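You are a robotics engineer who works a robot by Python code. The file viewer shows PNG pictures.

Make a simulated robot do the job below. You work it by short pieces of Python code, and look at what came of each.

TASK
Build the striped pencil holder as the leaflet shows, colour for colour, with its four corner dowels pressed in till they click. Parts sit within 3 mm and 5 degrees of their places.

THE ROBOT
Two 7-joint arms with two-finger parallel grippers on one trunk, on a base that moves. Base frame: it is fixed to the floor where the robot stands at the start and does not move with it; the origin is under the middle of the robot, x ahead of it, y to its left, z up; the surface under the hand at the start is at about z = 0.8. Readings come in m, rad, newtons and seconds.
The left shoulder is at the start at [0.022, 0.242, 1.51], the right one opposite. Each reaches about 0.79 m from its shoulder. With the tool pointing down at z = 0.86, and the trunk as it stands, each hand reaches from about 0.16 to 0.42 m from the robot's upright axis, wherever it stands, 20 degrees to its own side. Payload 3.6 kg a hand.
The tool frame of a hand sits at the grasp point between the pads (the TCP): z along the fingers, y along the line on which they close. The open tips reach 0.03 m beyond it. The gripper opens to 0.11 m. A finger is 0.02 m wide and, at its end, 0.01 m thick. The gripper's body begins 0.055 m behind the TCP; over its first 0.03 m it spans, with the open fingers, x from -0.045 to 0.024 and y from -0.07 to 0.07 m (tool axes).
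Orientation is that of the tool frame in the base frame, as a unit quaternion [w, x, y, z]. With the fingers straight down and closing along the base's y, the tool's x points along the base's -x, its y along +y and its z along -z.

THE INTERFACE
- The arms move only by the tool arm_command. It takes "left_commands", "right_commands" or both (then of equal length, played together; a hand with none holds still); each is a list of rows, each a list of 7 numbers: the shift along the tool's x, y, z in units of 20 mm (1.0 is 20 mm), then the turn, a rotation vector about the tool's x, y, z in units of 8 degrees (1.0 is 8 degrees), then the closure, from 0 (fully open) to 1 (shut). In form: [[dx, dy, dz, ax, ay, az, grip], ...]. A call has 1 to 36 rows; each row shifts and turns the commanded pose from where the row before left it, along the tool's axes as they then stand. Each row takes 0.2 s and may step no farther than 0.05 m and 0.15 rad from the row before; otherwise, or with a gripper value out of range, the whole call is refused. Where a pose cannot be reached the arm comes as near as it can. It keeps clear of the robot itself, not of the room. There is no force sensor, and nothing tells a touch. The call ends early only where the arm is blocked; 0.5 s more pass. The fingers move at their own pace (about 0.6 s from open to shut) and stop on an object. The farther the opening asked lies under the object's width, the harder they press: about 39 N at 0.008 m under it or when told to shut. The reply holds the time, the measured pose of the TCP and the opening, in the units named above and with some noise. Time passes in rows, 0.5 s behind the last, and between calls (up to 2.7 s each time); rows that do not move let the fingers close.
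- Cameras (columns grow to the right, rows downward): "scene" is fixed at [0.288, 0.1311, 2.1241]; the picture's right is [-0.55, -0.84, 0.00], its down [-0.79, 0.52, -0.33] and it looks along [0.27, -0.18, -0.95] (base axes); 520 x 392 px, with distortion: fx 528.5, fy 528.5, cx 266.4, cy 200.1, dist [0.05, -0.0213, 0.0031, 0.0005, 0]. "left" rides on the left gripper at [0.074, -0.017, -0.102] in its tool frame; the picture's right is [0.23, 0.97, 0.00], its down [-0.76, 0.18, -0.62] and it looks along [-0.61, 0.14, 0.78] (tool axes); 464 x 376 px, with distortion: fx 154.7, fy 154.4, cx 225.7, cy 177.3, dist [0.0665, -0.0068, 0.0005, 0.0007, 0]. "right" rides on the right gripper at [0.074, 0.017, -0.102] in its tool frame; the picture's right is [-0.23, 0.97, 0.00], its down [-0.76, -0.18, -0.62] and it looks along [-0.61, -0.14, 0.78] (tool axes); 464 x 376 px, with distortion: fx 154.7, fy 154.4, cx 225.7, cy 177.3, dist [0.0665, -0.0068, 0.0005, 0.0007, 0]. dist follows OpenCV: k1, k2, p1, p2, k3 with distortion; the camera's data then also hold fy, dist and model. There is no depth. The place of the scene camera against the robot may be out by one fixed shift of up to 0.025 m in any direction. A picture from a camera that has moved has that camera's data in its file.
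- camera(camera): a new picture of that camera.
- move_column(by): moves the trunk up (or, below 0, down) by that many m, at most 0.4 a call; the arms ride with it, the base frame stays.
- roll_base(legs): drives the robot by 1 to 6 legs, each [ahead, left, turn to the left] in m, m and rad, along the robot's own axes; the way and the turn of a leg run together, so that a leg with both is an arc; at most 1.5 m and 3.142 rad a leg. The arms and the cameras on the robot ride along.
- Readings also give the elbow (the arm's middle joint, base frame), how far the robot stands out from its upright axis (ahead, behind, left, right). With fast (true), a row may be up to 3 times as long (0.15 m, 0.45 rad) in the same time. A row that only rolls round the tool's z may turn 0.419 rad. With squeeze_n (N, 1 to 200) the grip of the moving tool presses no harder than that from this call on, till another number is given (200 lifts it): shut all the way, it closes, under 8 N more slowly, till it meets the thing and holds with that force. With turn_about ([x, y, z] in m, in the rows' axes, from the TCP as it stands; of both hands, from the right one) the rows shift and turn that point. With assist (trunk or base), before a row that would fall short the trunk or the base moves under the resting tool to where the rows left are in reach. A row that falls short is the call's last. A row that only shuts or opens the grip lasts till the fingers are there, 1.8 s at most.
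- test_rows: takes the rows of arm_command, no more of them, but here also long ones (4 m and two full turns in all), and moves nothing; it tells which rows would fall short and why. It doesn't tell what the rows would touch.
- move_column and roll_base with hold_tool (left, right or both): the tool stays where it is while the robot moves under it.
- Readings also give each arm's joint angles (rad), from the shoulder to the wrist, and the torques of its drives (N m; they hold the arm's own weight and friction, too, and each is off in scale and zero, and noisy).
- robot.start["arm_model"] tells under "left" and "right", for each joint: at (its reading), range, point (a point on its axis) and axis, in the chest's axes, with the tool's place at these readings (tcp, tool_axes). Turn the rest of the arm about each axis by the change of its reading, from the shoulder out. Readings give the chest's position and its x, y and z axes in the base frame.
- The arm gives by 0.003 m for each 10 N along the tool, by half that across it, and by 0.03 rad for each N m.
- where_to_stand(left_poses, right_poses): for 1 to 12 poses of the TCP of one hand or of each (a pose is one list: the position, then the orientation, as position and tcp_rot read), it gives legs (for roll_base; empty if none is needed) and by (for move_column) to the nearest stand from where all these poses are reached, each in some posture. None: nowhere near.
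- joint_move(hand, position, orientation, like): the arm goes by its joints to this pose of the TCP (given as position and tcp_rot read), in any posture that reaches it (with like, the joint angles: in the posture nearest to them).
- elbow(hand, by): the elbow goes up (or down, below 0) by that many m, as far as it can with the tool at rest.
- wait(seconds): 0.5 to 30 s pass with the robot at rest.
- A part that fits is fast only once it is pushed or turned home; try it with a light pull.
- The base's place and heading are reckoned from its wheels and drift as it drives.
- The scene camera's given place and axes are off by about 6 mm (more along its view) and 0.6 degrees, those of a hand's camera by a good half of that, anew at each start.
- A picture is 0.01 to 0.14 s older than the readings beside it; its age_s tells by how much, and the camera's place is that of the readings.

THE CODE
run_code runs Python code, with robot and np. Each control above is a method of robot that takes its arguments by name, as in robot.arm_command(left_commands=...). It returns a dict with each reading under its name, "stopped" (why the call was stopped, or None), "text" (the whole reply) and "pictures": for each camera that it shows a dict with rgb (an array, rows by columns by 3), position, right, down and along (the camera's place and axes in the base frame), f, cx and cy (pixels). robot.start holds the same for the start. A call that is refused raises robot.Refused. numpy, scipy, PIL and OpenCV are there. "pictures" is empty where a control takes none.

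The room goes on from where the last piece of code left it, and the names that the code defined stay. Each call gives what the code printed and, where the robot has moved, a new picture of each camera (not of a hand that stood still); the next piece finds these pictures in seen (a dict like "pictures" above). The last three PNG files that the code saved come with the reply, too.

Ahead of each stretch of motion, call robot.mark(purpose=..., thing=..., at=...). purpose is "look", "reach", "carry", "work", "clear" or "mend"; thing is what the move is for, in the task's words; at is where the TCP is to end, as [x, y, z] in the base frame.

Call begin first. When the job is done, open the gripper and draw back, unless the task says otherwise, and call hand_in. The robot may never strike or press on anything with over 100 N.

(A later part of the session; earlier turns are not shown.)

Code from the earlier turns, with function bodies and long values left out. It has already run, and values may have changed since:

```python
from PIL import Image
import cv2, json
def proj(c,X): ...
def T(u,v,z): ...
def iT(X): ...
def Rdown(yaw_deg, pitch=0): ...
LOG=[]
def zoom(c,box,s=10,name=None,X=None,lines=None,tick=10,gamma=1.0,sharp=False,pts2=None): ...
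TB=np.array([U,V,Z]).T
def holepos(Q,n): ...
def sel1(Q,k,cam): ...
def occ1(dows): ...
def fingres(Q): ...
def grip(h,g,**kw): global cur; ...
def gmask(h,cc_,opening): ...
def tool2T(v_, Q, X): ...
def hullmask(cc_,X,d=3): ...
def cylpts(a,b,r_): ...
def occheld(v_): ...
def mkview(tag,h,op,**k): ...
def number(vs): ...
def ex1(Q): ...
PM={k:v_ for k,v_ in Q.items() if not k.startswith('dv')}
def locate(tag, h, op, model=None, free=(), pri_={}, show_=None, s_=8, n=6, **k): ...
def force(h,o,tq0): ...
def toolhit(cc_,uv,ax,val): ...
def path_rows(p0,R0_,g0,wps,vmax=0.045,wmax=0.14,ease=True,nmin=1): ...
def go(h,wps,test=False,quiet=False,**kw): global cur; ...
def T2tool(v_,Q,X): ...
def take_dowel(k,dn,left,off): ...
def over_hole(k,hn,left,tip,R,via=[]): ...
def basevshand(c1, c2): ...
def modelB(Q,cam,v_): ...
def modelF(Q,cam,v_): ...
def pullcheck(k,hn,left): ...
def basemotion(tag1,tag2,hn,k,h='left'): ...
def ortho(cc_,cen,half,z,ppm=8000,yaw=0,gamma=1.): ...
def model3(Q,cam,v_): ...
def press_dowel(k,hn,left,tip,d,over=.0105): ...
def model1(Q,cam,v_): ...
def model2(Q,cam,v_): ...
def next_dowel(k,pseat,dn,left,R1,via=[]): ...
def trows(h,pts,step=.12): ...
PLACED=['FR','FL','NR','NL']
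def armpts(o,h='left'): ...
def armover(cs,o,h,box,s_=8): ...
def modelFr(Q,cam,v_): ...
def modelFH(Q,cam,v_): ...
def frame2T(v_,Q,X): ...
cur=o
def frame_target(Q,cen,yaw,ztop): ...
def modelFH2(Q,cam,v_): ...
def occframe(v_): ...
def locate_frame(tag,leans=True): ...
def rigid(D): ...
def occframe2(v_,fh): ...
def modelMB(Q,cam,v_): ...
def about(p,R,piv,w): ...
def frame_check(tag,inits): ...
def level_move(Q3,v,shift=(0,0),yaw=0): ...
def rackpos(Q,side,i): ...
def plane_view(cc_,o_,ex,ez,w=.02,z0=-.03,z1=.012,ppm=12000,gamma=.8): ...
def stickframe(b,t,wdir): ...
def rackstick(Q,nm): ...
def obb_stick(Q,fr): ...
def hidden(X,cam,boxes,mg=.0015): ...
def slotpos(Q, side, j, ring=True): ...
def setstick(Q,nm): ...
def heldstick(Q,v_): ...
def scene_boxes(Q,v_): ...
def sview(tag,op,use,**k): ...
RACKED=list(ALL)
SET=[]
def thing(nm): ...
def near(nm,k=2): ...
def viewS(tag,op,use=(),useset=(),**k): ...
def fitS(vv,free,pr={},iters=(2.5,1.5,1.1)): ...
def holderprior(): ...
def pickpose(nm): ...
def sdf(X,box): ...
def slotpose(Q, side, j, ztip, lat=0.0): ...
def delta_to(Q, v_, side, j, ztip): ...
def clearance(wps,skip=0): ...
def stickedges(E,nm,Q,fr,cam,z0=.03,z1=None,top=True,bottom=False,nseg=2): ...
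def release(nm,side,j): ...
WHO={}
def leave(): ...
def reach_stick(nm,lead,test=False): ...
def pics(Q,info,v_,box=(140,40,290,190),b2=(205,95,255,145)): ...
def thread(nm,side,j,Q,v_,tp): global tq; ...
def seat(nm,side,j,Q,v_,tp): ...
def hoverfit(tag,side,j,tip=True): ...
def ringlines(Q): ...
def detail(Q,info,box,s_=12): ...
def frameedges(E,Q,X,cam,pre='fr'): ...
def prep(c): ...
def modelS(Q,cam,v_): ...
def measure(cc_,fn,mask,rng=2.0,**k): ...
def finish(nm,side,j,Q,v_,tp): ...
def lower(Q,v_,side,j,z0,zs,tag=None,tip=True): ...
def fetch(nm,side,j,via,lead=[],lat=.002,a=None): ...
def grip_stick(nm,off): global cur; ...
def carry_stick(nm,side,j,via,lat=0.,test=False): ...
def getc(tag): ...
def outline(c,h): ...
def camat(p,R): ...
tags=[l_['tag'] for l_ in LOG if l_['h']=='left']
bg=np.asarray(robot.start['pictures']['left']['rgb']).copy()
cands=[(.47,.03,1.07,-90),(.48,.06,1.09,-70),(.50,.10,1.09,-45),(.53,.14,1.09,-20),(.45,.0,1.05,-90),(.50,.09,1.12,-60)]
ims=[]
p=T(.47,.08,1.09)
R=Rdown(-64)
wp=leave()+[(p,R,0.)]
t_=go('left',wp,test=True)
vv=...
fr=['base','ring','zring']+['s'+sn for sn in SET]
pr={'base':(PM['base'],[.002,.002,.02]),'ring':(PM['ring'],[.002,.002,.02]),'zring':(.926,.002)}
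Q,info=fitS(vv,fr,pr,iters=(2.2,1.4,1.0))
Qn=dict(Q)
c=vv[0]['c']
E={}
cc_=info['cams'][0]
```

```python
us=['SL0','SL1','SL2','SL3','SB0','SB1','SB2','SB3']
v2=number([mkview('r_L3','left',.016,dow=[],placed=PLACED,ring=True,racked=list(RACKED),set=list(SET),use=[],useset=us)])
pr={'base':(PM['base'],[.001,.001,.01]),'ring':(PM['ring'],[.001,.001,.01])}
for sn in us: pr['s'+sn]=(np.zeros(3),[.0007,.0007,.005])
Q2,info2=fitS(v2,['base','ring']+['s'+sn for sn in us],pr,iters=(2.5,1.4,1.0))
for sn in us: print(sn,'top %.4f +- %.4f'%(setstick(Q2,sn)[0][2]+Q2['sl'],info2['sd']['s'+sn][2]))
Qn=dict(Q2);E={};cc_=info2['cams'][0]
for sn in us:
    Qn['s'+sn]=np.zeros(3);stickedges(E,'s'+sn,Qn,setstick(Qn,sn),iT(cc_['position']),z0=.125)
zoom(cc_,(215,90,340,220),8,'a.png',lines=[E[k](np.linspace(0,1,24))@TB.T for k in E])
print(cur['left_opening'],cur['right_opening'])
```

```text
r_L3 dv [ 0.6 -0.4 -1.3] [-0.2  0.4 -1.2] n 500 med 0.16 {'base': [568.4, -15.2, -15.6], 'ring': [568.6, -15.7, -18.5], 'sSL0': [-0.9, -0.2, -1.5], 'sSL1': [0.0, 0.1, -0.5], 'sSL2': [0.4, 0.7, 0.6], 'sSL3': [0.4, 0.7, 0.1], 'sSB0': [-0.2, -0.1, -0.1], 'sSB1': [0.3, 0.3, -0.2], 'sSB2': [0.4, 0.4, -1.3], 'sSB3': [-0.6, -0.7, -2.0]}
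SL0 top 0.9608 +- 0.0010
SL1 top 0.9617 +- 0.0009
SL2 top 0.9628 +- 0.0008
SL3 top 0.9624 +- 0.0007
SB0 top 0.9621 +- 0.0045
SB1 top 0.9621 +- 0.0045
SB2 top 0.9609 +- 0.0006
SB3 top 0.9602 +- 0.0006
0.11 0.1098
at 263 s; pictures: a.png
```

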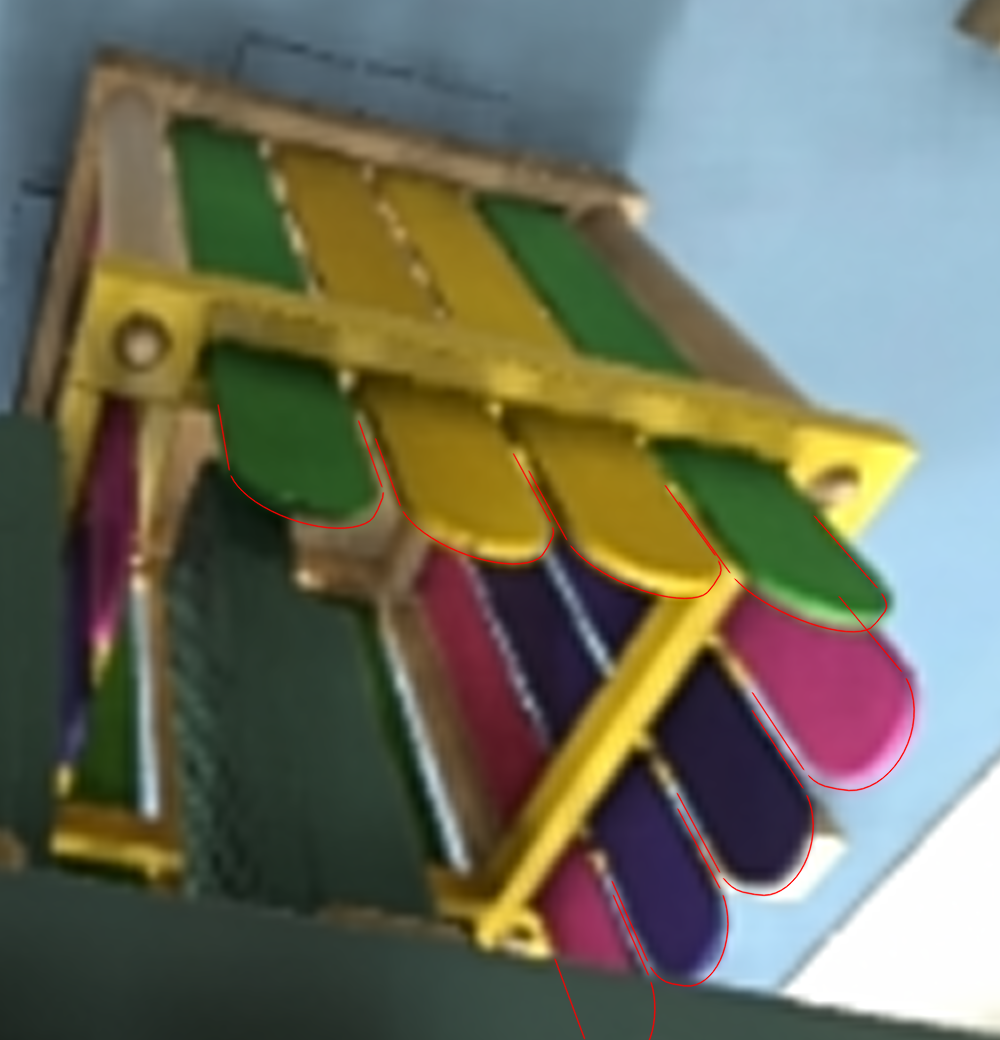

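Request:
hand_in()

```text
Handed in.
```

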